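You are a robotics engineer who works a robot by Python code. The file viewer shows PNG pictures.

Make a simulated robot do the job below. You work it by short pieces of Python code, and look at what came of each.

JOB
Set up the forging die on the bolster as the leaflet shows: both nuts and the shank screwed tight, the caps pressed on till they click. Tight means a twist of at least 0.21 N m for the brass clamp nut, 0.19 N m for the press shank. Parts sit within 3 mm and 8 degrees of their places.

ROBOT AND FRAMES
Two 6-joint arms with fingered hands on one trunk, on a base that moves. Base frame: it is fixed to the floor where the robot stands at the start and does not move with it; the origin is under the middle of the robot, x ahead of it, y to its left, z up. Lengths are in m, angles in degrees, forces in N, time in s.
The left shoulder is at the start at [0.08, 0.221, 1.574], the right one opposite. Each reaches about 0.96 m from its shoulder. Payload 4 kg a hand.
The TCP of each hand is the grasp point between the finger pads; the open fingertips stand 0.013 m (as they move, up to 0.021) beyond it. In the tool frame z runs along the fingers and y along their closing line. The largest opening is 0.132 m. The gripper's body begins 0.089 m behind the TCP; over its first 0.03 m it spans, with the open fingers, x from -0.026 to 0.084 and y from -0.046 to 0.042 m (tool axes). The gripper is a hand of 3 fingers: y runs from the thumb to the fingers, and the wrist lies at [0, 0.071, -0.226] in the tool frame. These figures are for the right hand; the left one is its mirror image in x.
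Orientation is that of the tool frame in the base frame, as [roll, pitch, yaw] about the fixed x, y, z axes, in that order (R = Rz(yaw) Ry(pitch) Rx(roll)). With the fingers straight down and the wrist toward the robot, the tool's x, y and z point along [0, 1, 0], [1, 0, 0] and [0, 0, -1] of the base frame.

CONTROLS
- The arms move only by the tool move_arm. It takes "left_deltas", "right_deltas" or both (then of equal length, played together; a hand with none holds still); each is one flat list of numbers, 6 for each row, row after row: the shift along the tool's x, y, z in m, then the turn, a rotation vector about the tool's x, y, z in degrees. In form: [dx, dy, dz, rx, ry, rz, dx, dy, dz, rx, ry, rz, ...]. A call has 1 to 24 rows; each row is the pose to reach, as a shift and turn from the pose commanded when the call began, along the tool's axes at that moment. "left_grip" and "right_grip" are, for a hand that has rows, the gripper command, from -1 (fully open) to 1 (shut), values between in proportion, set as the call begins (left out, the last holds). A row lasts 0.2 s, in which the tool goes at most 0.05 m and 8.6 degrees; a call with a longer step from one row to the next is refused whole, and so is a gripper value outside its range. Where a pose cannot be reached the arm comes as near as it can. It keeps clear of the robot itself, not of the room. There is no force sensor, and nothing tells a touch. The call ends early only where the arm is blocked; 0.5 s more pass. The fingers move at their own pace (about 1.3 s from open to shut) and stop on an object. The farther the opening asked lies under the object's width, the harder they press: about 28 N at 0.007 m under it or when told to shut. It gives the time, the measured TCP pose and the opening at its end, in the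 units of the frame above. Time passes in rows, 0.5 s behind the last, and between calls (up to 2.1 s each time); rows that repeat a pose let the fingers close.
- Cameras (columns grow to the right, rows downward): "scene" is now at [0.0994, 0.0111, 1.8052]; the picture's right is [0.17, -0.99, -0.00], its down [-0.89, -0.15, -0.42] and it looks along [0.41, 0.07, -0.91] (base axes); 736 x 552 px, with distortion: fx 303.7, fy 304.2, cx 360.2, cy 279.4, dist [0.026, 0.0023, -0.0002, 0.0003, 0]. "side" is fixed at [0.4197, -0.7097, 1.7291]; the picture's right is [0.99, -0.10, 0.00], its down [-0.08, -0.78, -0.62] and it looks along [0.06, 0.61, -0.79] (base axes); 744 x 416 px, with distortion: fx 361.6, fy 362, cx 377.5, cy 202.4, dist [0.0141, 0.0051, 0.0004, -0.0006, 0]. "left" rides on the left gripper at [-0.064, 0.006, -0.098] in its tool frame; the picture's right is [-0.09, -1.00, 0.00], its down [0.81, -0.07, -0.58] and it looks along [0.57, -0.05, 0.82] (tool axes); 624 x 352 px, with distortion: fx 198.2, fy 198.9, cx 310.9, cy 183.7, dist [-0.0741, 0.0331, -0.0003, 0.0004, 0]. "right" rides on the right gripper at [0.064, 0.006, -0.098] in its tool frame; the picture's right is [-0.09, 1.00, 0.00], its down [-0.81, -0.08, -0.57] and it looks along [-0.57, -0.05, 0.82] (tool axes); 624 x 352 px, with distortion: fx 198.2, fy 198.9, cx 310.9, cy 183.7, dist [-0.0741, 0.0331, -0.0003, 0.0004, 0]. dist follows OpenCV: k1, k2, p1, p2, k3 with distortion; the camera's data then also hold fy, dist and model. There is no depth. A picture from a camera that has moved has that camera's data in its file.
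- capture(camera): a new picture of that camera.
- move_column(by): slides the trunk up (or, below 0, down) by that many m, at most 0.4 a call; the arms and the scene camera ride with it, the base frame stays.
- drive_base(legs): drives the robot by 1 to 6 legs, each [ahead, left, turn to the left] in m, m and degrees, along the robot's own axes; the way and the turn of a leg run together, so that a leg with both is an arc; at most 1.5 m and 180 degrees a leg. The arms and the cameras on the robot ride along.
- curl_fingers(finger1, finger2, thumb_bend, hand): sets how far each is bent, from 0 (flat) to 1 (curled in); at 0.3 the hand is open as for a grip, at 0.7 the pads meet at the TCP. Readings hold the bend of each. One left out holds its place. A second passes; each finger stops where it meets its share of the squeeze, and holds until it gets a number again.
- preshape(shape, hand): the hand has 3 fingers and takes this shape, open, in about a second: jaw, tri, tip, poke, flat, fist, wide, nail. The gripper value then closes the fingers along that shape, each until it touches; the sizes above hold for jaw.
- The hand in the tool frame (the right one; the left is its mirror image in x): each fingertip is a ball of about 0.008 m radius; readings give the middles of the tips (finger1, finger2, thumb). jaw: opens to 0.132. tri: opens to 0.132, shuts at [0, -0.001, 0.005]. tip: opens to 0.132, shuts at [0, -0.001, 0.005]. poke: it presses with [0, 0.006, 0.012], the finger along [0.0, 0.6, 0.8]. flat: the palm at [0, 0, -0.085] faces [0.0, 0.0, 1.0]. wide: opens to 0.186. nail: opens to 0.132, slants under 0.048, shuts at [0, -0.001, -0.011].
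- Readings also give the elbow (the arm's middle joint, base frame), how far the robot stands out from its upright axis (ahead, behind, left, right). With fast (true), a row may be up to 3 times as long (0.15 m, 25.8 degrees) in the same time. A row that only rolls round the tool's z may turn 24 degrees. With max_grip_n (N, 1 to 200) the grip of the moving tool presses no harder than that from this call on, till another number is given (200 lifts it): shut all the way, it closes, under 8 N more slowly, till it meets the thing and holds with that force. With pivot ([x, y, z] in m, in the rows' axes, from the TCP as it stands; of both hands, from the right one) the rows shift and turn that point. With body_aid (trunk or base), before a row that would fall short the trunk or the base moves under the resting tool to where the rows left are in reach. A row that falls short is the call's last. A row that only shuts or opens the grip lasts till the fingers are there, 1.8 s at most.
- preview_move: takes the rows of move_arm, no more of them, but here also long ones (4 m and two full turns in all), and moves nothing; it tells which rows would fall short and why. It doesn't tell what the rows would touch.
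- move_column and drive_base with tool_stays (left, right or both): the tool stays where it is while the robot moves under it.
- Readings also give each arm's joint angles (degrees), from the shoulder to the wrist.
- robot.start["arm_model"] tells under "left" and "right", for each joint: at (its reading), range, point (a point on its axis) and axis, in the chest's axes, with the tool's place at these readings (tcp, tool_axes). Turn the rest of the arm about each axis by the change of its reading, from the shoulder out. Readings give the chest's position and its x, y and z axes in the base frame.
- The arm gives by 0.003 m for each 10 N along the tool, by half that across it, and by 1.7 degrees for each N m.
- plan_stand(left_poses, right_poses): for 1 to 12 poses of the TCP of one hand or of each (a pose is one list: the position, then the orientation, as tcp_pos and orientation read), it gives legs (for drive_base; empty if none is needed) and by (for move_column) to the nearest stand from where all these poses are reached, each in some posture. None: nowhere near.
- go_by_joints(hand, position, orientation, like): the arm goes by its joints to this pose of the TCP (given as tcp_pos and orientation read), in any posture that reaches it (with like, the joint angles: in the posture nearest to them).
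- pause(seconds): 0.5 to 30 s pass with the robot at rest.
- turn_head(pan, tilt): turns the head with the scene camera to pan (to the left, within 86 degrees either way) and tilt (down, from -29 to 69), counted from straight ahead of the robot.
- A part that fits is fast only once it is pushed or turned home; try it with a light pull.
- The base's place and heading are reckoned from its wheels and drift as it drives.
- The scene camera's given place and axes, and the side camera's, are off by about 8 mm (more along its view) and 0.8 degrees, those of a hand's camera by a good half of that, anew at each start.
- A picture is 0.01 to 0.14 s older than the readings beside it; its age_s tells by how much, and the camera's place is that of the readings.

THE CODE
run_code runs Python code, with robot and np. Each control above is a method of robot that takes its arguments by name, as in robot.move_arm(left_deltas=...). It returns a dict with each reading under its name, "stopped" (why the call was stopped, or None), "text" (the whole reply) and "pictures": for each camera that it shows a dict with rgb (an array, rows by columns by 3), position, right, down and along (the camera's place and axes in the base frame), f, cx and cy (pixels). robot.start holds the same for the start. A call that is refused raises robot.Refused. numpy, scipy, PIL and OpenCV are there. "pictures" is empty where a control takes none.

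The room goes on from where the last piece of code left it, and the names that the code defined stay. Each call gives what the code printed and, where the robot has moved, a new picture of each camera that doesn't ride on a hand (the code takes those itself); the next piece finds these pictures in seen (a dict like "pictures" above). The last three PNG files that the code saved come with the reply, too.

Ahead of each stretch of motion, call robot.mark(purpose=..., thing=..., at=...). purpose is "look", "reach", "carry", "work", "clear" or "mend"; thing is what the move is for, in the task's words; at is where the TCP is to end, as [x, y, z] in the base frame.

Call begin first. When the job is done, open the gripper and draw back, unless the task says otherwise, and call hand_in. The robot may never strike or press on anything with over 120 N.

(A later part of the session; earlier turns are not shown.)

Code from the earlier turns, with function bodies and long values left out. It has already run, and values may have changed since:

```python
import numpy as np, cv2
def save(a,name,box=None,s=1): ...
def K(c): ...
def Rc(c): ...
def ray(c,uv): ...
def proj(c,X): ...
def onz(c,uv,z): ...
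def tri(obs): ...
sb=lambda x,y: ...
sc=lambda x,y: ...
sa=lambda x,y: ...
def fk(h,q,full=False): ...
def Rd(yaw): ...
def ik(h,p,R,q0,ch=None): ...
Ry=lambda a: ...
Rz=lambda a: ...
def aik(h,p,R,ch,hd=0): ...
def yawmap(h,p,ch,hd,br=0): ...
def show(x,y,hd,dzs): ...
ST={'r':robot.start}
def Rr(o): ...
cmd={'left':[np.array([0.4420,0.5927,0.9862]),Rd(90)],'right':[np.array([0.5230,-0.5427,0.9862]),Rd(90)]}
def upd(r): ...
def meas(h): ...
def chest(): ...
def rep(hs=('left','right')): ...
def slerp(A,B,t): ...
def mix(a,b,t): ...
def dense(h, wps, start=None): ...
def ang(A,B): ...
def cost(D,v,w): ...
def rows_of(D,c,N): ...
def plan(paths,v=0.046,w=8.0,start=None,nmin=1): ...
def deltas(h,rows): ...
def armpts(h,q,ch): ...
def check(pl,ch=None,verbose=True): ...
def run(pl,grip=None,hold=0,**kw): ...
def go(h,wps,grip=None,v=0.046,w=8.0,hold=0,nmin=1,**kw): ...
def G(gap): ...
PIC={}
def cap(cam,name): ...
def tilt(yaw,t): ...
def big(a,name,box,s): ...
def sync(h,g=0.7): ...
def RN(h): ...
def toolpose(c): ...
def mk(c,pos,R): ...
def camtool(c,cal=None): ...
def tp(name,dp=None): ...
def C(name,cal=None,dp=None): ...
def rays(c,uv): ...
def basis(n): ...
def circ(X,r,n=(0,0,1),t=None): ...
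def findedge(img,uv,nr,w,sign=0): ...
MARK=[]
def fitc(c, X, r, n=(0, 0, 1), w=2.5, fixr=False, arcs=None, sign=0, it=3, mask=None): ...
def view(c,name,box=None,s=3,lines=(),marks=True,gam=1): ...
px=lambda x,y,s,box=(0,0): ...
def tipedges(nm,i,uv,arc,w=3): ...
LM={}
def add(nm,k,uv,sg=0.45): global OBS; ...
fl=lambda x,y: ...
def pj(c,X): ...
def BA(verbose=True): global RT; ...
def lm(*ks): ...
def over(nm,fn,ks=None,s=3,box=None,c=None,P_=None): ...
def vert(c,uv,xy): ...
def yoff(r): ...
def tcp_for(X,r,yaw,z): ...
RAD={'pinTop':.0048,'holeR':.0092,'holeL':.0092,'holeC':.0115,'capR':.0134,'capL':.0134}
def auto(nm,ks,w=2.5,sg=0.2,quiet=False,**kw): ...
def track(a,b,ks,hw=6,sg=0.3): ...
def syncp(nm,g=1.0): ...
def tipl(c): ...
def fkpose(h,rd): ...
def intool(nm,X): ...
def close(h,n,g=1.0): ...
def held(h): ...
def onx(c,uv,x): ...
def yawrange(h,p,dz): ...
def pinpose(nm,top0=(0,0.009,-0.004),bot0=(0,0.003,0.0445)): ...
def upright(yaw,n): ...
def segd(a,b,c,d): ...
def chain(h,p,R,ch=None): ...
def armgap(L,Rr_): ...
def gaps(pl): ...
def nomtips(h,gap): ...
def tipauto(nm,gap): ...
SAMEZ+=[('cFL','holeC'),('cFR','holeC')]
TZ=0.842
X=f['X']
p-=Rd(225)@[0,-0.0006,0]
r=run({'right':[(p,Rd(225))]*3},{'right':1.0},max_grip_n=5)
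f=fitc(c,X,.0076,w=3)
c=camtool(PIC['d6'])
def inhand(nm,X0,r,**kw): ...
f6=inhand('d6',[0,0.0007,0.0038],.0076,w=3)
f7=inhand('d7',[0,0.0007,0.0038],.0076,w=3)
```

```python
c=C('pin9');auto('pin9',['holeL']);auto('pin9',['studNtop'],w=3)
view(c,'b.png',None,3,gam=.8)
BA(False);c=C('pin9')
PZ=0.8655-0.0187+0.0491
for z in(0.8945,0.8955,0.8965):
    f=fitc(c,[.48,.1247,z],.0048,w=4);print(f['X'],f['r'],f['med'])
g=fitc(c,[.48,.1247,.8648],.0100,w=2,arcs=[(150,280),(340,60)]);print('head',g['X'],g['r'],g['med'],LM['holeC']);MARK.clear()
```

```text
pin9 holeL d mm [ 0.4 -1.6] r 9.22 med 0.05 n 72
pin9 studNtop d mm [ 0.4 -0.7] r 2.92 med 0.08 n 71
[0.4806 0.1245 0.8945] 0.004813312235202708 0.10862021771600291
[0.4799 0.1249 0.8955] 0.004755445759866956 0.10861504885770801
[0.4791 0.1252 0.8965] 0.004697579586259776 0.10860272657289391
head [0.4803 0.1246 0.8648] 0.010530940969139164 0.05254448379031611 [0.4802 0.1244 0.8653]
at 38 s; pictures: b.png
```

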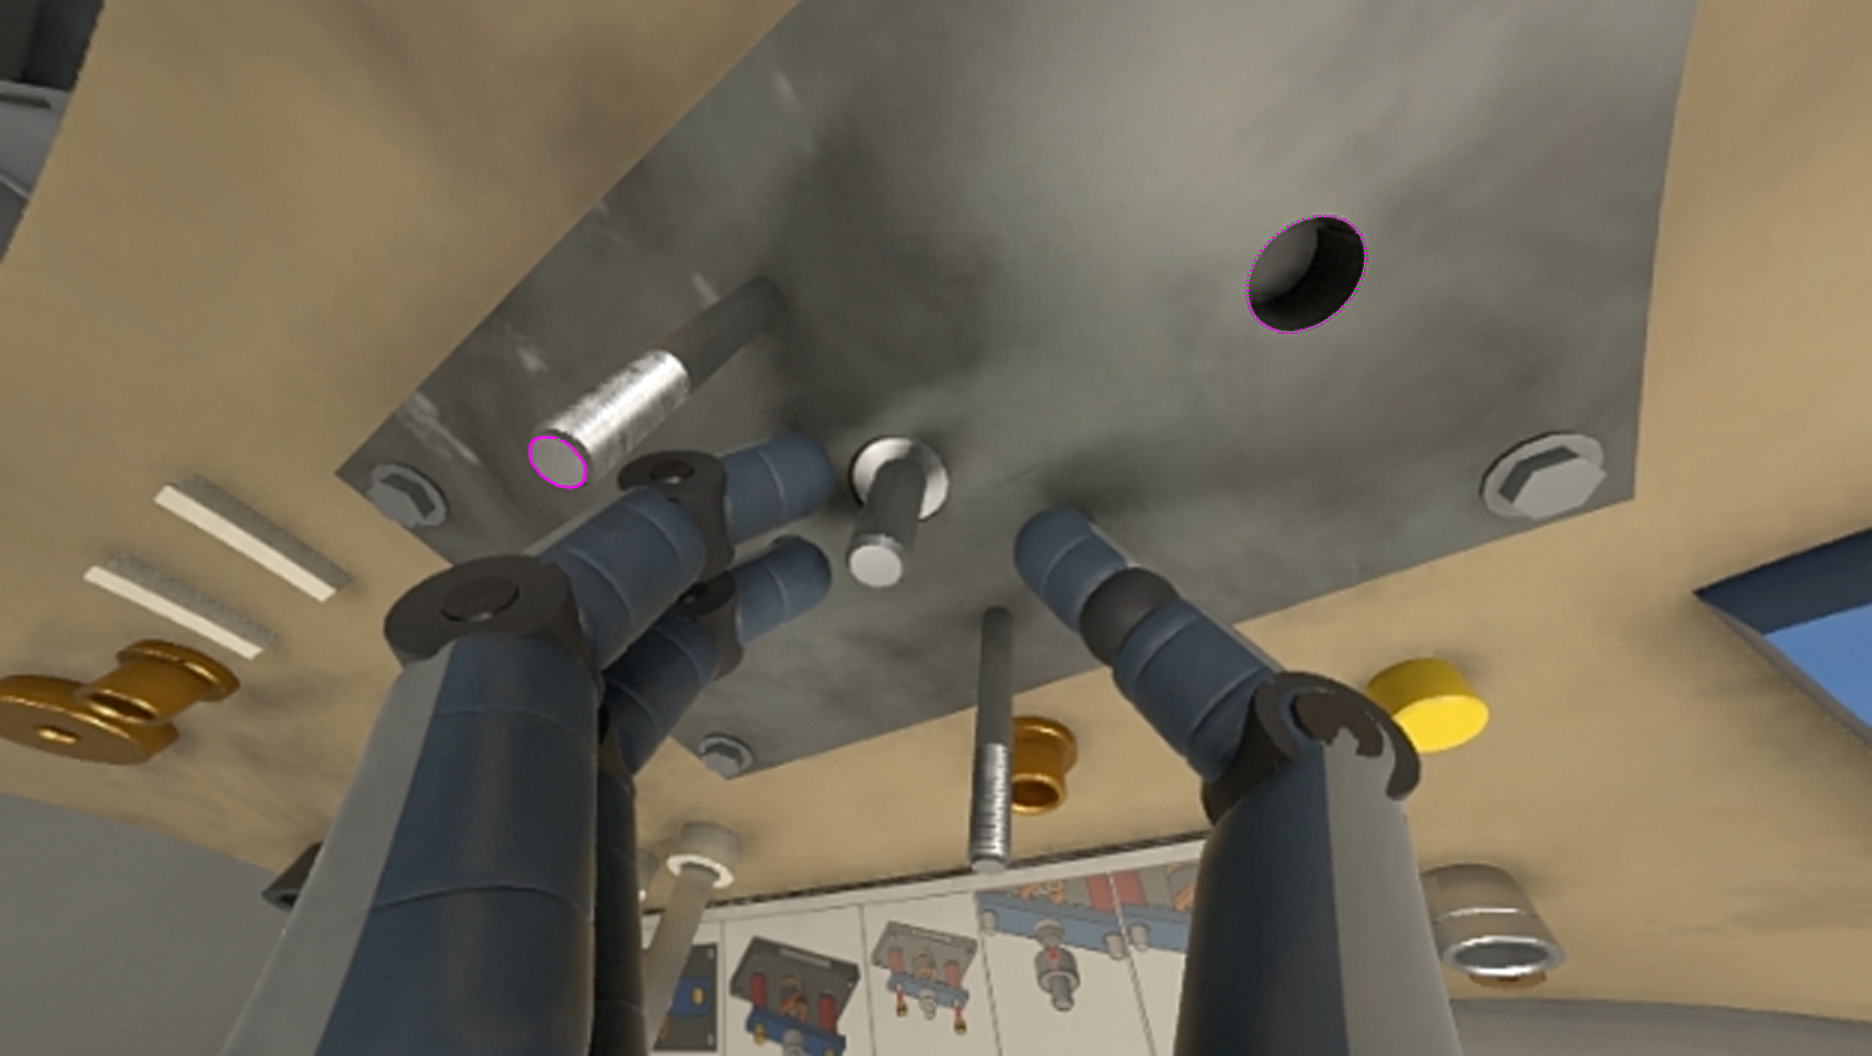

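```python
add('pin9','studFtop',px(989,864,3),.4);add('pin9','cFL',px(1634,497,3),.5);add('pin9','cFR',px(731,779,3),.6);add('pin9','g4',px(862,906,3),.6);add('pin9','die',px(1502,957,3),.7)
add('pin9','cNR',px(337,473,3),.6);add('pin7','cNR',px(439,421,3),.6);LM['cNR']=onz(C('pin7'),px(439,421,3),.8653);SAMEZ+=[('cNR','holeC')]
BA(False);lm('holeC','holeL','holeR','studNtop','studFtop','cNR','cFL','cFR')
PIN=LM['holeC']*[1,1,0]+[0.0001,0.0002,0.895]
Dh=np.array([-0.0001,0.0006,0.0135]);yw=220
pe=PIN+[0,0,0.007]-Rd(yw)@Dh
p0=cmd['right'][0]
pl=plan({'right':[(p0+[0,0,0.07],225,0.04,0.6),(pe*[1,1,0]+[0,0,0.962],yw,0.02),(pe,yw,0,0.4)]},v=0.036);check(pl);print(gaps(pl))
robot.mark(purpose='carry',thing='bronze disc',at=pe.tolist())
run(pl);rep('right')
cap('right','d8');c=C('d8');print(inhand('d8',[0,0.0007,0.0038],.0076,w=3))
view(c,'a.png',None,3,[proj(c,circ(LM[k],RAD[k])) for k in('holeL','holeR','studNtop','studFtop')]+[proj(c,circ(PIN,.0048))],gam=.7)
```

```text
holeC [0.4802 0.1243 0.8652] [0.4 0.4 0.5]
holeL [0.4492 0.2031 0.8652] [0.3 0.4 0.5]
holeR [0.5115 0.0451 0.8652] [0.4 0.4 0.5]
studNtop [0.4373 0.1074 0.9288] [0.4 0.4 0.5]
studFtop [0.5226 0.1407 0.9288] [0.6 0.4 0.5]
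cNR [ 0.4579 -0.0221  0.8652] [0.5 0.9 0.5]
cFL [0.5025 0.2724 0.8651] [0.4 0.5 0.5]
cFR [0.5978 0.0309 0.8652] [0.4 0.4 0.5]
right 19 rows; margins [34, 33, 32, 33, 32, 30, 27, 24, 21, 18, 16, 13, 11, 9, 8, 8, 10, 12, 12] max jump 5 end q [ -48.   24.    0.   75.  -41. -103.  -90.] elbow z min 1.08
0.182
right t 43.2 pos [0.4791 0.1222 0.9143] err mm [-1.6 -1.8 -1.2] rot [-0.14  0.01  0.2 ] gap 0.0507 q [-48.5, 23.8, 0.0, 76.7, -41.0, -103.2, -90.6] chest z 1.4442 stopped None
{'X': array([-0.    ,  0.0005,  0.0038]), 'r': np.float64(0.007469976180637325), 'uv': array([318.3254, 169.5806]), 'med': 0.20247770833778575, 'n': 72}
at 43 s; pictures: scene, side, a.png
```

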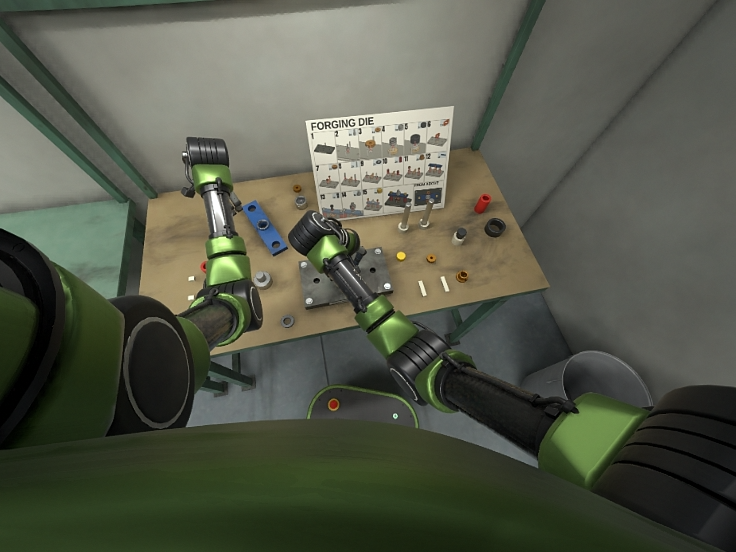

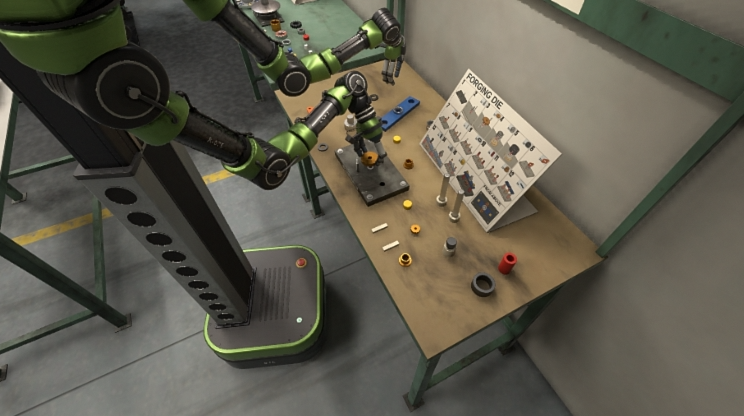

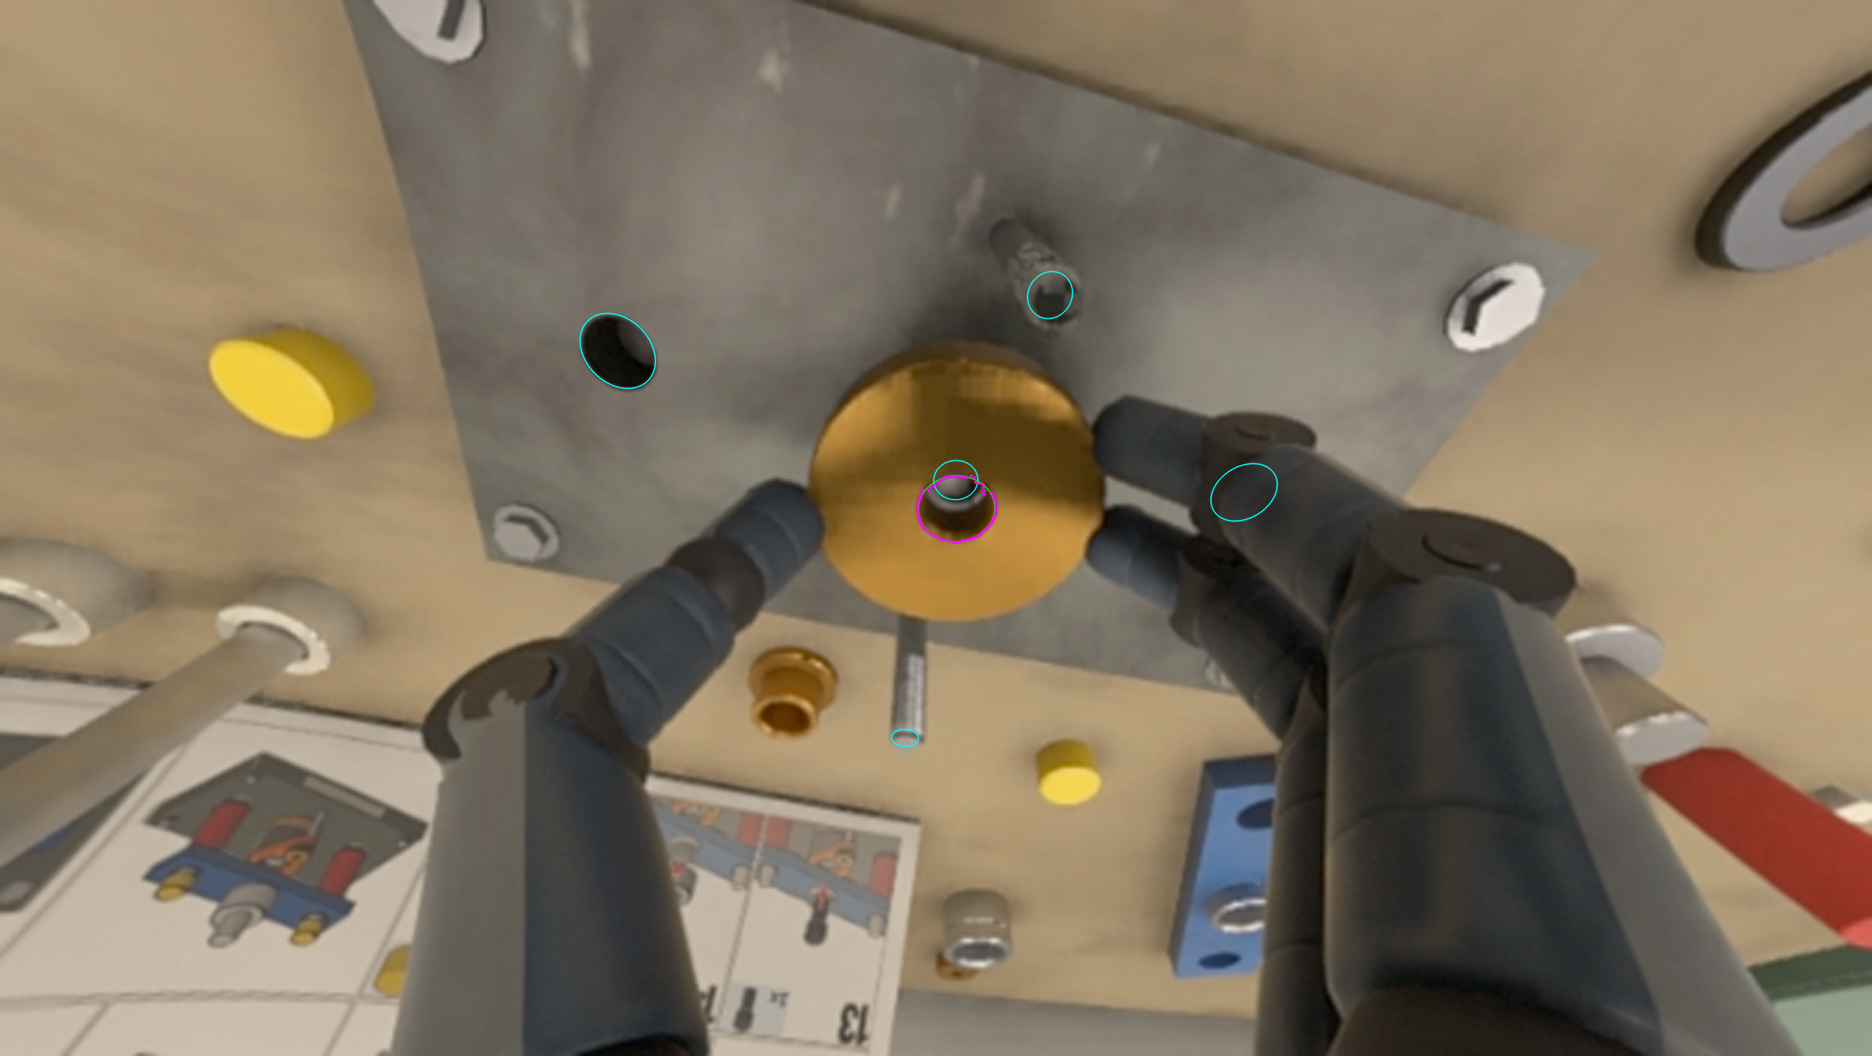

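```python
auto('d8',['holeR','capR'])
for k,uv,sg in[('studNtop',(1053,300),.6),('studFtop',(906,741),.5),('cFR',(487,559),.6),('die',(978,952),.6),('capL',(1069,786),.5),('bushF',(785,718),.6),('leafBL',(922,821),.6),('blueF',(1219,961),.7),('boltNL',(1502,305),.9),('boltFR',(520,535),.9)]: add('d8',k,px(*uv,3),sg)
MARK.clear();BA();lm('holeC','holeR','studNtop','studFtop','die')
PIN=LM['holeC']*[1,1,0]+[0.0001,0.0002,0.895]
p,R=tp('d8');print('disc hole',p+R@Dh,'pin',PIN,'tp-cmd',p-cmd['right'][0])
c=C('d8');view(c,'a.png',(295,140,345,190),20,[proj(c,circ(PIN,.0048)),proj(c,circ(PIN-[0,0,.0012],.006)),proj(c,circ(p+R@Dh,.007))],gam=.7)
```

```text
d8 holeR d mm [0.2 0.4] r 9.19 med 0.05 n 72
d8 capR d mm [ 1.  -0.3] r 13.65 med 0.14 n 72
left [ 1.8 -4.6  4.3] [-0.34 -0.01 -0.09] sd [0.2 0.2 0.3] [0.08 0.07 0.05]
right [-3.5  2.3  4.6] [-0.08 -0.19 -0.04] sd [0.3 0.3 0.3] [0.11 0.08 0.08]
scene [-4.1  0.4 -5.7] [ 0.31  0.31 -0.05] sd [2.8 3.5 1.5] [0.22 0.18 0.13]
side [ -2.5  -1.8 -15.1] [0.16 0.09 0.04] sd [3.1 2.5 2.1] [0.12 0.15 0.11]
tips [0.0079 0.009 ]
holeC [0.4803 0.1244 0.8652] [0.4 0.4 0.4]
holeR [0.5114 0.0453 0.8652] [0.3 0.3 0.4]
studNtop [0.4374 0.1075 0.9289] [0.3 0.3 0.5]
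studFtop [0.5226 0.1409 0.9289] [0.5 0.3 0.5]
die [0.7283 0.3227 0.8687] [0.9 0.6 0.7]
disc hole [0.4789 0.1229 0.9004] pin [0.4804 0.1246 0.895 ] tp-cmd [-0.0015 -0.0015 -0.0016]
at 43 s; pictures: a.png
```

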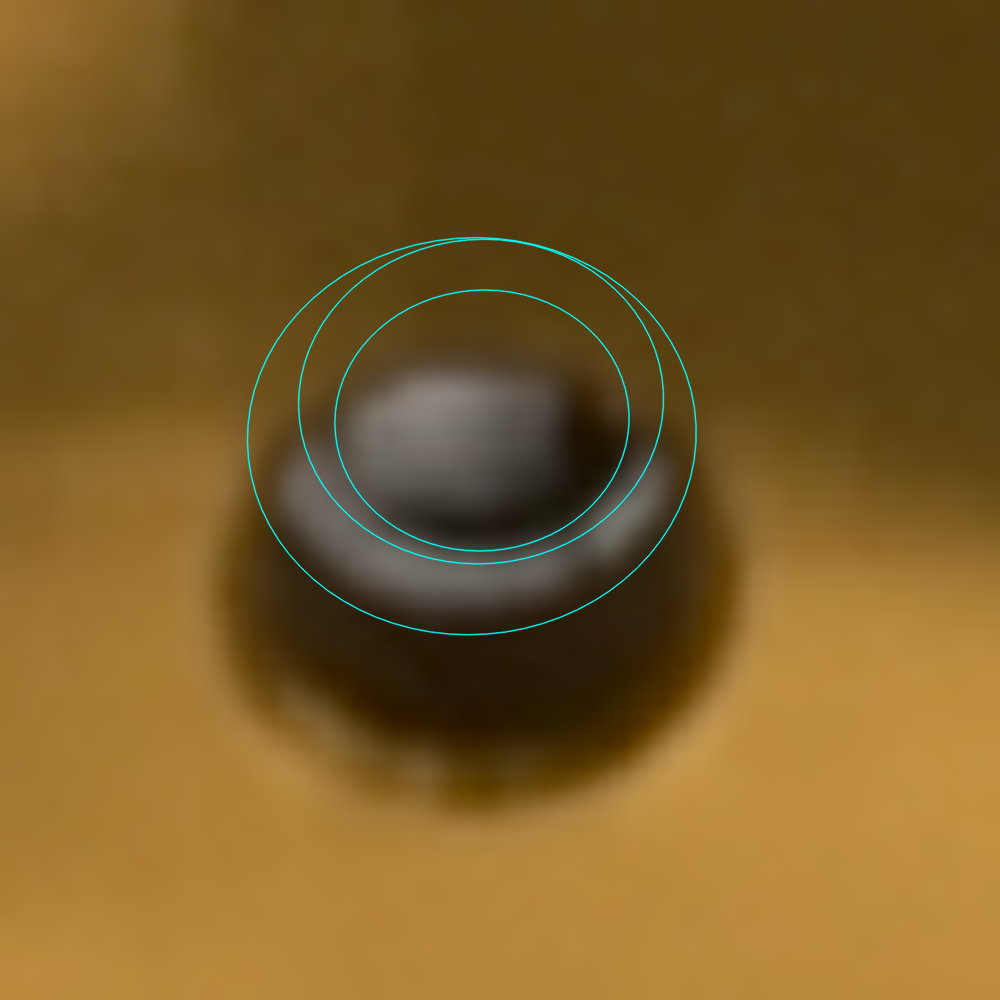

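```python
syncp('d8');R=Rd(220);pt=PIN-R@Dh;pt[2]=0.8788
robot.mark(purpose='carry',thing='bronze disc',at=pt.tolist())
go('right',[(pt*[1,1,0]+[0,0,0.9115],R,0,0.5),(pt*[1,1,0]+[0,0,0.902],R,0,0.7),(pt,R)],v=0.007)
cap('right','d9');c=C('d9');print(inhand('d9',[0,0.0007,0.0038],.0288,arcs=[(45,135),(225,315)],w=3))
view(c,'a.png',(220,100,420,260),7,[proj(c,circ(PIN,.0048))],gam=.7)
```

```text
right t 45.0 pos [0.4805 0.1253 0.8794] err mm [-0.2  1.2  0.6] rot [ 0.29  0.12 -0.3 ] gap 0.0507 q [-48.4, 24.1, 0.0, 70.8, -39.9, -99.1, -86.4] chest z 1.4443 stopped None
{'X': array([0.0001, 0.0005, 0.0038]), 'r': np.float64(0.02896052857225269), 'uv': array([318.3007, 169.3455]), 'med': 0.1645516349058695, 'n': 34}
at 45 s; pictures: scene, side, a.png
```

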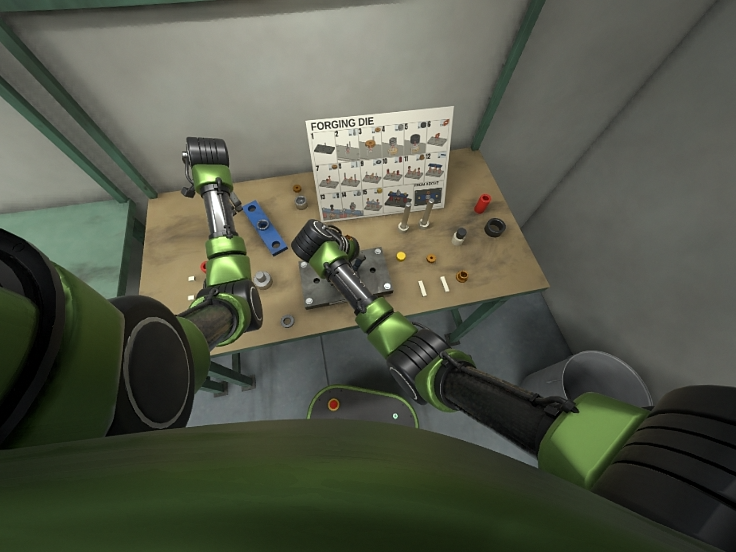

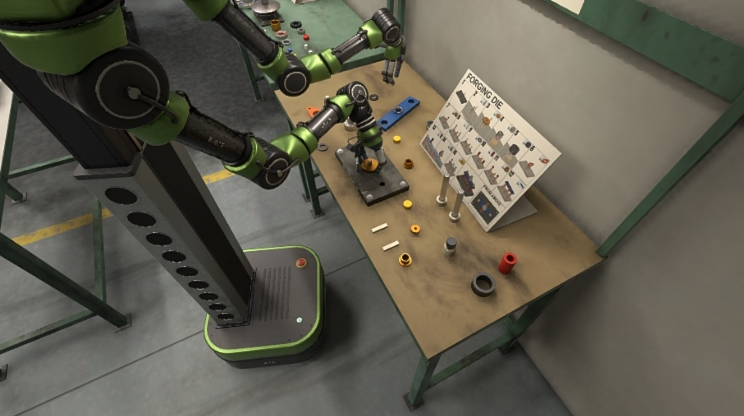

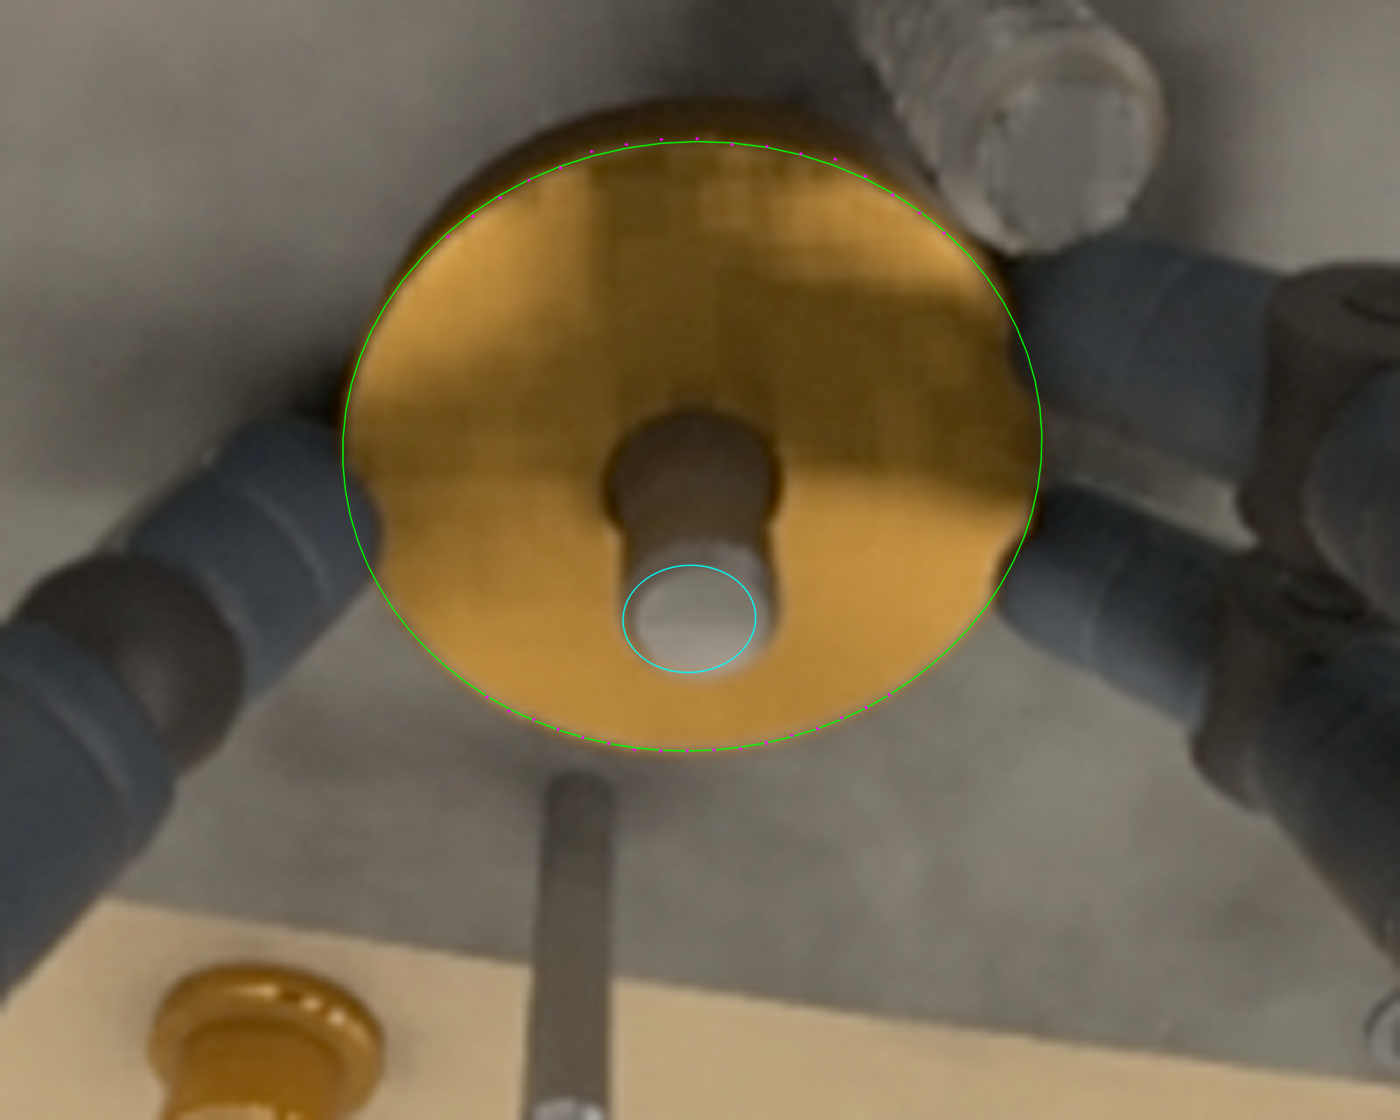

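```python
def seg(a,b,r,n=6): return [np.r_[np.array(a)+(np.array(b)-a)*t,r] for t in np.linspace(0,1,n)]
def handmodel(h,gap):
    s=1 if h=='right' else -1;g=gap/2+.008;S=[]
    yd=np.interp(gap,[0,.04,.05,.132],[.024,.0412,.045,.0663]);zd=np.interp(gap,[0,.05,.132],[-.014,-.0156,-.022]);ym=np.interp(gap,[0,.04,.05,.132],[.038,.048,.0503,.056])
    for x in(-.0121,.0121):
        S+=seg([x,g,.005],[x,yd,zd],.009,3)+seg([x,yd,zd],[x,ym,-.048],.0115,4)+seg([x,ym,-.048],[x,.028,-.095],.013,4)
    S+=seg([0,-g-.001,.004],[0,-yd,zd],.01,3)+seg([0,-yd,zd],[0,-ym-.004,-.046],.012,4)+seg([0,-ym-.004,-.046],[0,-.028,-.095],.014,4)
    S+=seg([0,-.02,-.115],[0,.02,-.115],.03,3)+seg([s*.03,.004,-.125],[s*.068,.006,-.108],.019,3)
    S+=seg([0,0,-.145],[0,.071,-.226],.045,4)+[np.array([0,.071,-.226,.06])]
    return np.array(S)
def cylpts(X,r,z0,z1):
    t=np.linspace(0,2*np.pi,12,endpoint=False);return np.vstack([circ([X[0],X[1],z],r,t=t) for z in np.linspace(z0,z1,max(2,int((z1-z0)/.008)+1))])
BL=LM['leafBL'].copy();BR=LM['leafBR'].copy();UPV=np.array([0.1395,0.046,0.262])
OB={'leaflet':np.array([BL+(BR-BL)*a+UPV*b for a in np.linspace(0,1,43) for b in np.linspace(0,1,31)])}
for k,r in dict(pil1top=.008,pil2top=.008,redLtop=.017,redRtop=.017,punchtop=.017,ringtop=.03,bushR=.018,bushF=.018,shanktop=.024,die=.02,nutL=.0145,nutR=.0145,capL=.014,capR=.014,studNtop=.004,studFtop=.004).items(): OB[k]=cylpts(LM[k],r,TZ,LM[k][2])
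from scipy.spatial import cKDTree
def clearance(h,rows,gap,skip=(),ch=None,lim=0.03):
    M=handmodel(h,gap);out={};S=[]
    for p,R in rows:
        cn=chain(h,p,R,ch);S.append(np.c_[p+M[:,:3]@R.T,M[:,3]]);S.append(np.array(seg(cn[1],cn[2],.052,12)+[np.r_[cn[1],.07]]))
    S=np.vstack(S)
    for k,Pn in OB.items():
        if k in skip: continue
        d=(cKDTree(Pn).query(S[:,:3])[0]-S[:,3]).min()
        if d<lim: out[k]=round(float(d),3)
    return out
for y in(-45,-55,-62,-68):
    p=np.array([*LM['die'][:2],0.866]);print(y,aik('left',p,Rd(y),chest())[0][1],clearance('left',[(p+[0,0,z],Rd(y)) for z in(0,.03,.06)],.06,['die']))
for y in(215,225,235,245):
    p=np.array([*LM['ringtop'][:2],0.866]);print(y,aik('right',p,Rd(y),chest())[0][1],clearance('right',[(p+[0,0,z],Rd(y)) for z in(0,.03,.06)],.075,['ringtop']))
print(clearance('right',[tuple(cmd['right'])],.07))
robot.mark(purpose='clear',thing='bronze disc',at=cmd['right'][0].tolist())
close('right',5,G(0.074))
cap('right','d10');c=C('d10')
f=fitc(c,[.4804,.1246,.8752],.0288);print(f);g=fitc(c,PIN,.0048);print(g);view(c,'a.png',(220,100,420,260),7,gam=.7)
```

```text
-45 16.47285422467047 {'leaflet': 0.012, 'nutL': 0.013}
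-55 20.06452957179126 {'leaflet': 0.014, 'nutL': 0.01}
-62 21.808206766527547 {'leaflet': 0.014, 'nutL': 0.009}
-68 12.953041486379249 {'leaflet': 0.014, 'nutL': 0.009}
215 3.8087742892762826 {}
225 10.732199598457349 {}
235 15.040245350188073 {}
245 17.70864405249391 {}
{'studNtop': 0.028}
right t 46.3 pos [0.4806 0.1254 0.8795] err mm [-0.1  1.3  0.7] rot [ 0.37  0.18 -0.3 ] gap 0.074 q [-48.4, 24.1, 0.0, 70.8, -39.8, -99.0, -86.4] chest z 1.4442 stopped None
tips [[0.0124, 0.0435, 0.0048], [-0.0115, 0.0455, 0.005], [0.0006, -0.0464, 0.0041]] [0.48, 0.48, 0.47]
{'X': array([0.4806, 0.1258, 0.8752]), 'r': np.float64(0.029316909062347535), 'uv': array([318.3577, 169.1068]), 'med': 0.21072012831393233, 'n': 72}
{'X': array([0.4801, 0.1256, 0.895 ]), 'r': np.float64(0.004825137581896085), 'uv': array([319.7522, 188.3424]), 'med': 0.12189840853265496, 'n': 70}
at 46 s; pictures: scene, side, a.png
```

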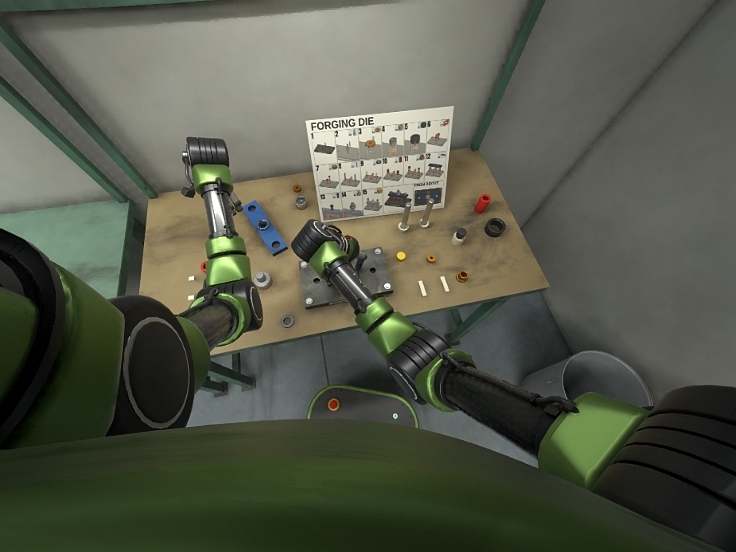

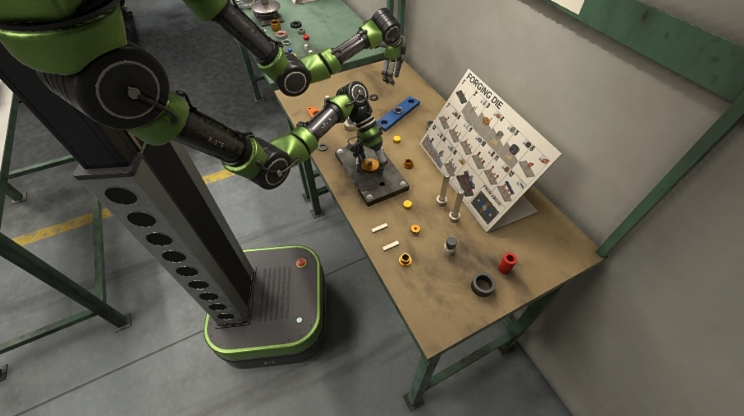

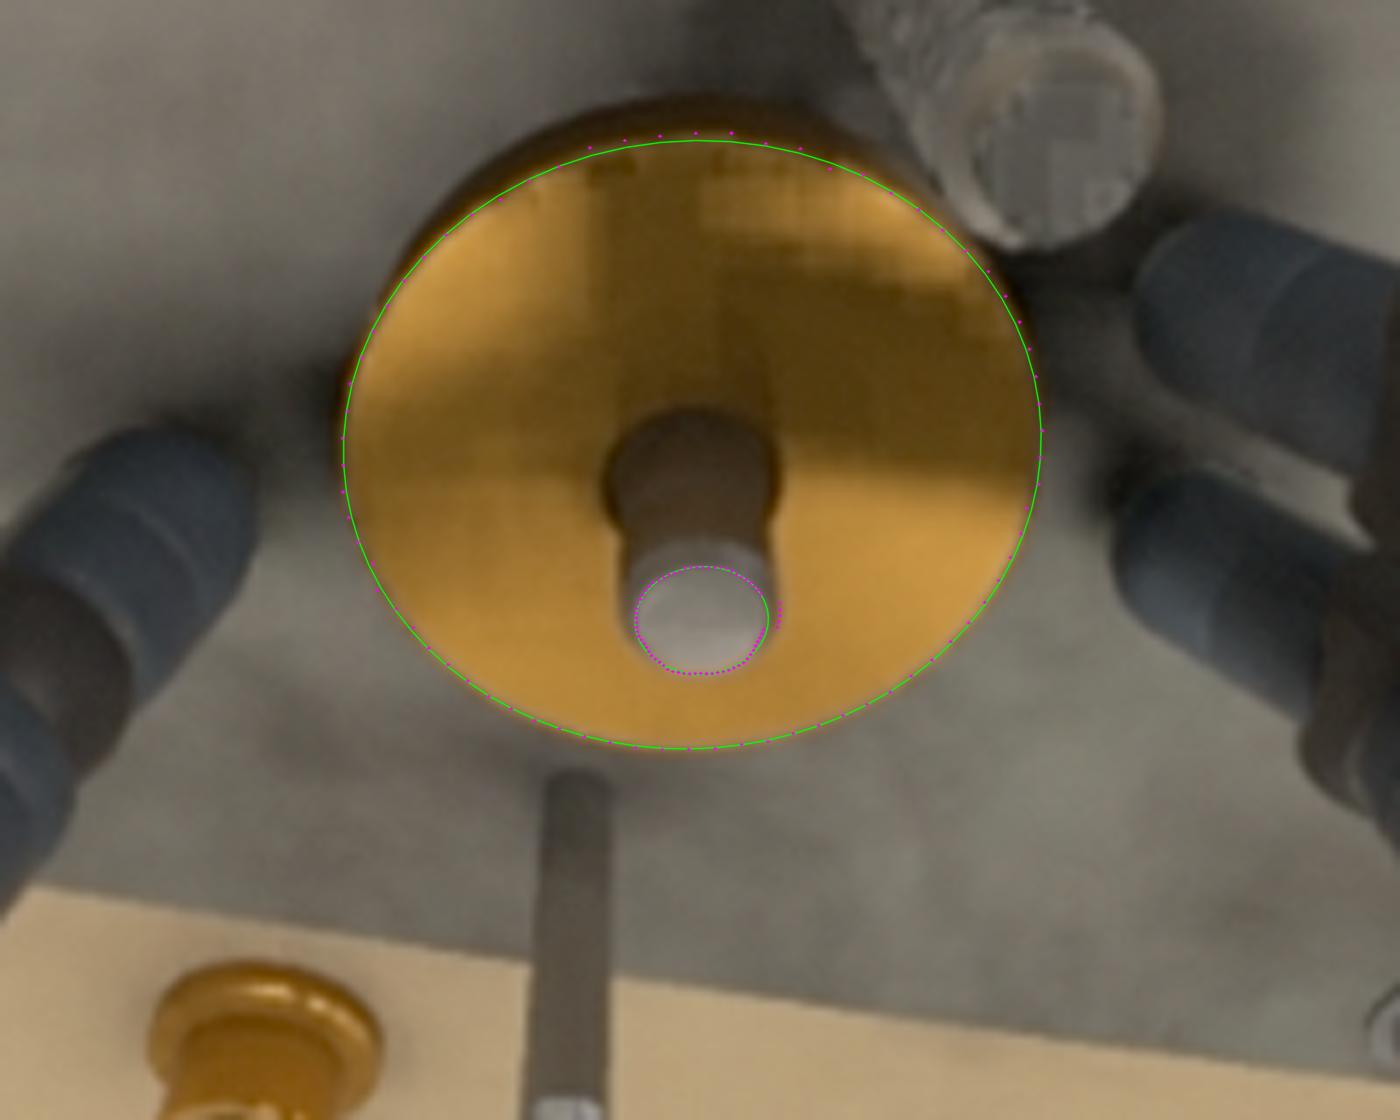

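```python
pd=tcp_for(LM['die'],0.02,-55,0.895);pr=tcp_for(LM['ringtop'],0.0295,235,0.895)
p0=cmd['right'][0]
pl=plan({'right':[(p0+[0,0,0.085],None,0.02,0.7),(pr+[-0.03,0,0.06],235,0.05),(pr,235,0,0.6)],'left':[(pd+[-0.03,0.04,0.05],-50,0.04),(pd,-55,0,0.6)]});check(pl)
print(gaps(pl),clearance('right',pl['right'],.078),clearance('left',pl['left'],.055))
if gaps(pl)>0.15:
    robot.mark(purpose='reach',thing='die insert',at=pd.tolist())
    run(pl,{'left':G(0.055),'right':G(0.078)},max_grip_n=8);rep()
    cap('left','e1');cap('right','g1')
    c=C('e1');X=LM['die'];view(c,'a.png',(220,90,420,230),7,[proj(c,circ(X,.0198)),proj(c,circ([X[0],X[1],TZ],.0198))],gam=.8)
    c=C('g1');X=LM['ringtop'];view(c,'b.png',(220,90,420,230),7,[proj(c,circ(X,.0295)),proj(c,circ(X,.0208)),proj(c,circ([X[0],X[1],TZ],.0295))],gam=.6)
```

```text
right 17 rows; margins [15, 11, 8, 10, 13, 16, 20, 24, 28, 32, 35, 33, 28, 25, 25, 28, 23] max jump 9 end q [   6.   39.    0.   48.  -23.  -53. -143.] elbow z min 1.102
left 17 rows; margins [23, 24, 24, 24, 24, 24, 25, 25, 25, 26, 26, 26, 27, 27, 28, 28, 27] max jump 3 end q [   6.   37.    0.   52.  -23.  -54. -143.] elbow z min 1.119
0.17 {'ringtop': 0.02, 'studNtop': 0.026} {'leaflet': 0.018, 'die': 0.018}
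left t 51.0 pos [0.7303 0.3235 0.894 ] err mm [ 0.9 -0.  -1. ] rot [-0.14  0.02  0.2 ] gap 0.0547 q [6.1, 35.6, 0.0, 54.2, -22.2, -55.4, -143.7] chest z 1.4453 stopped None
right t 51.0 pos [ 0.7379 -0.3214  0.8941] err mm [-0.4  1.3 -0.9] rot [ 0.36 -0.01 -0.1 ] gap 0.0786 q [5.9, 37.3, 0.0, 51.5, -22.3, -54.5, -143.3] chest z 1.4453 stopped None
at 51 s; pictures: scene, side, a.png, b.png
```

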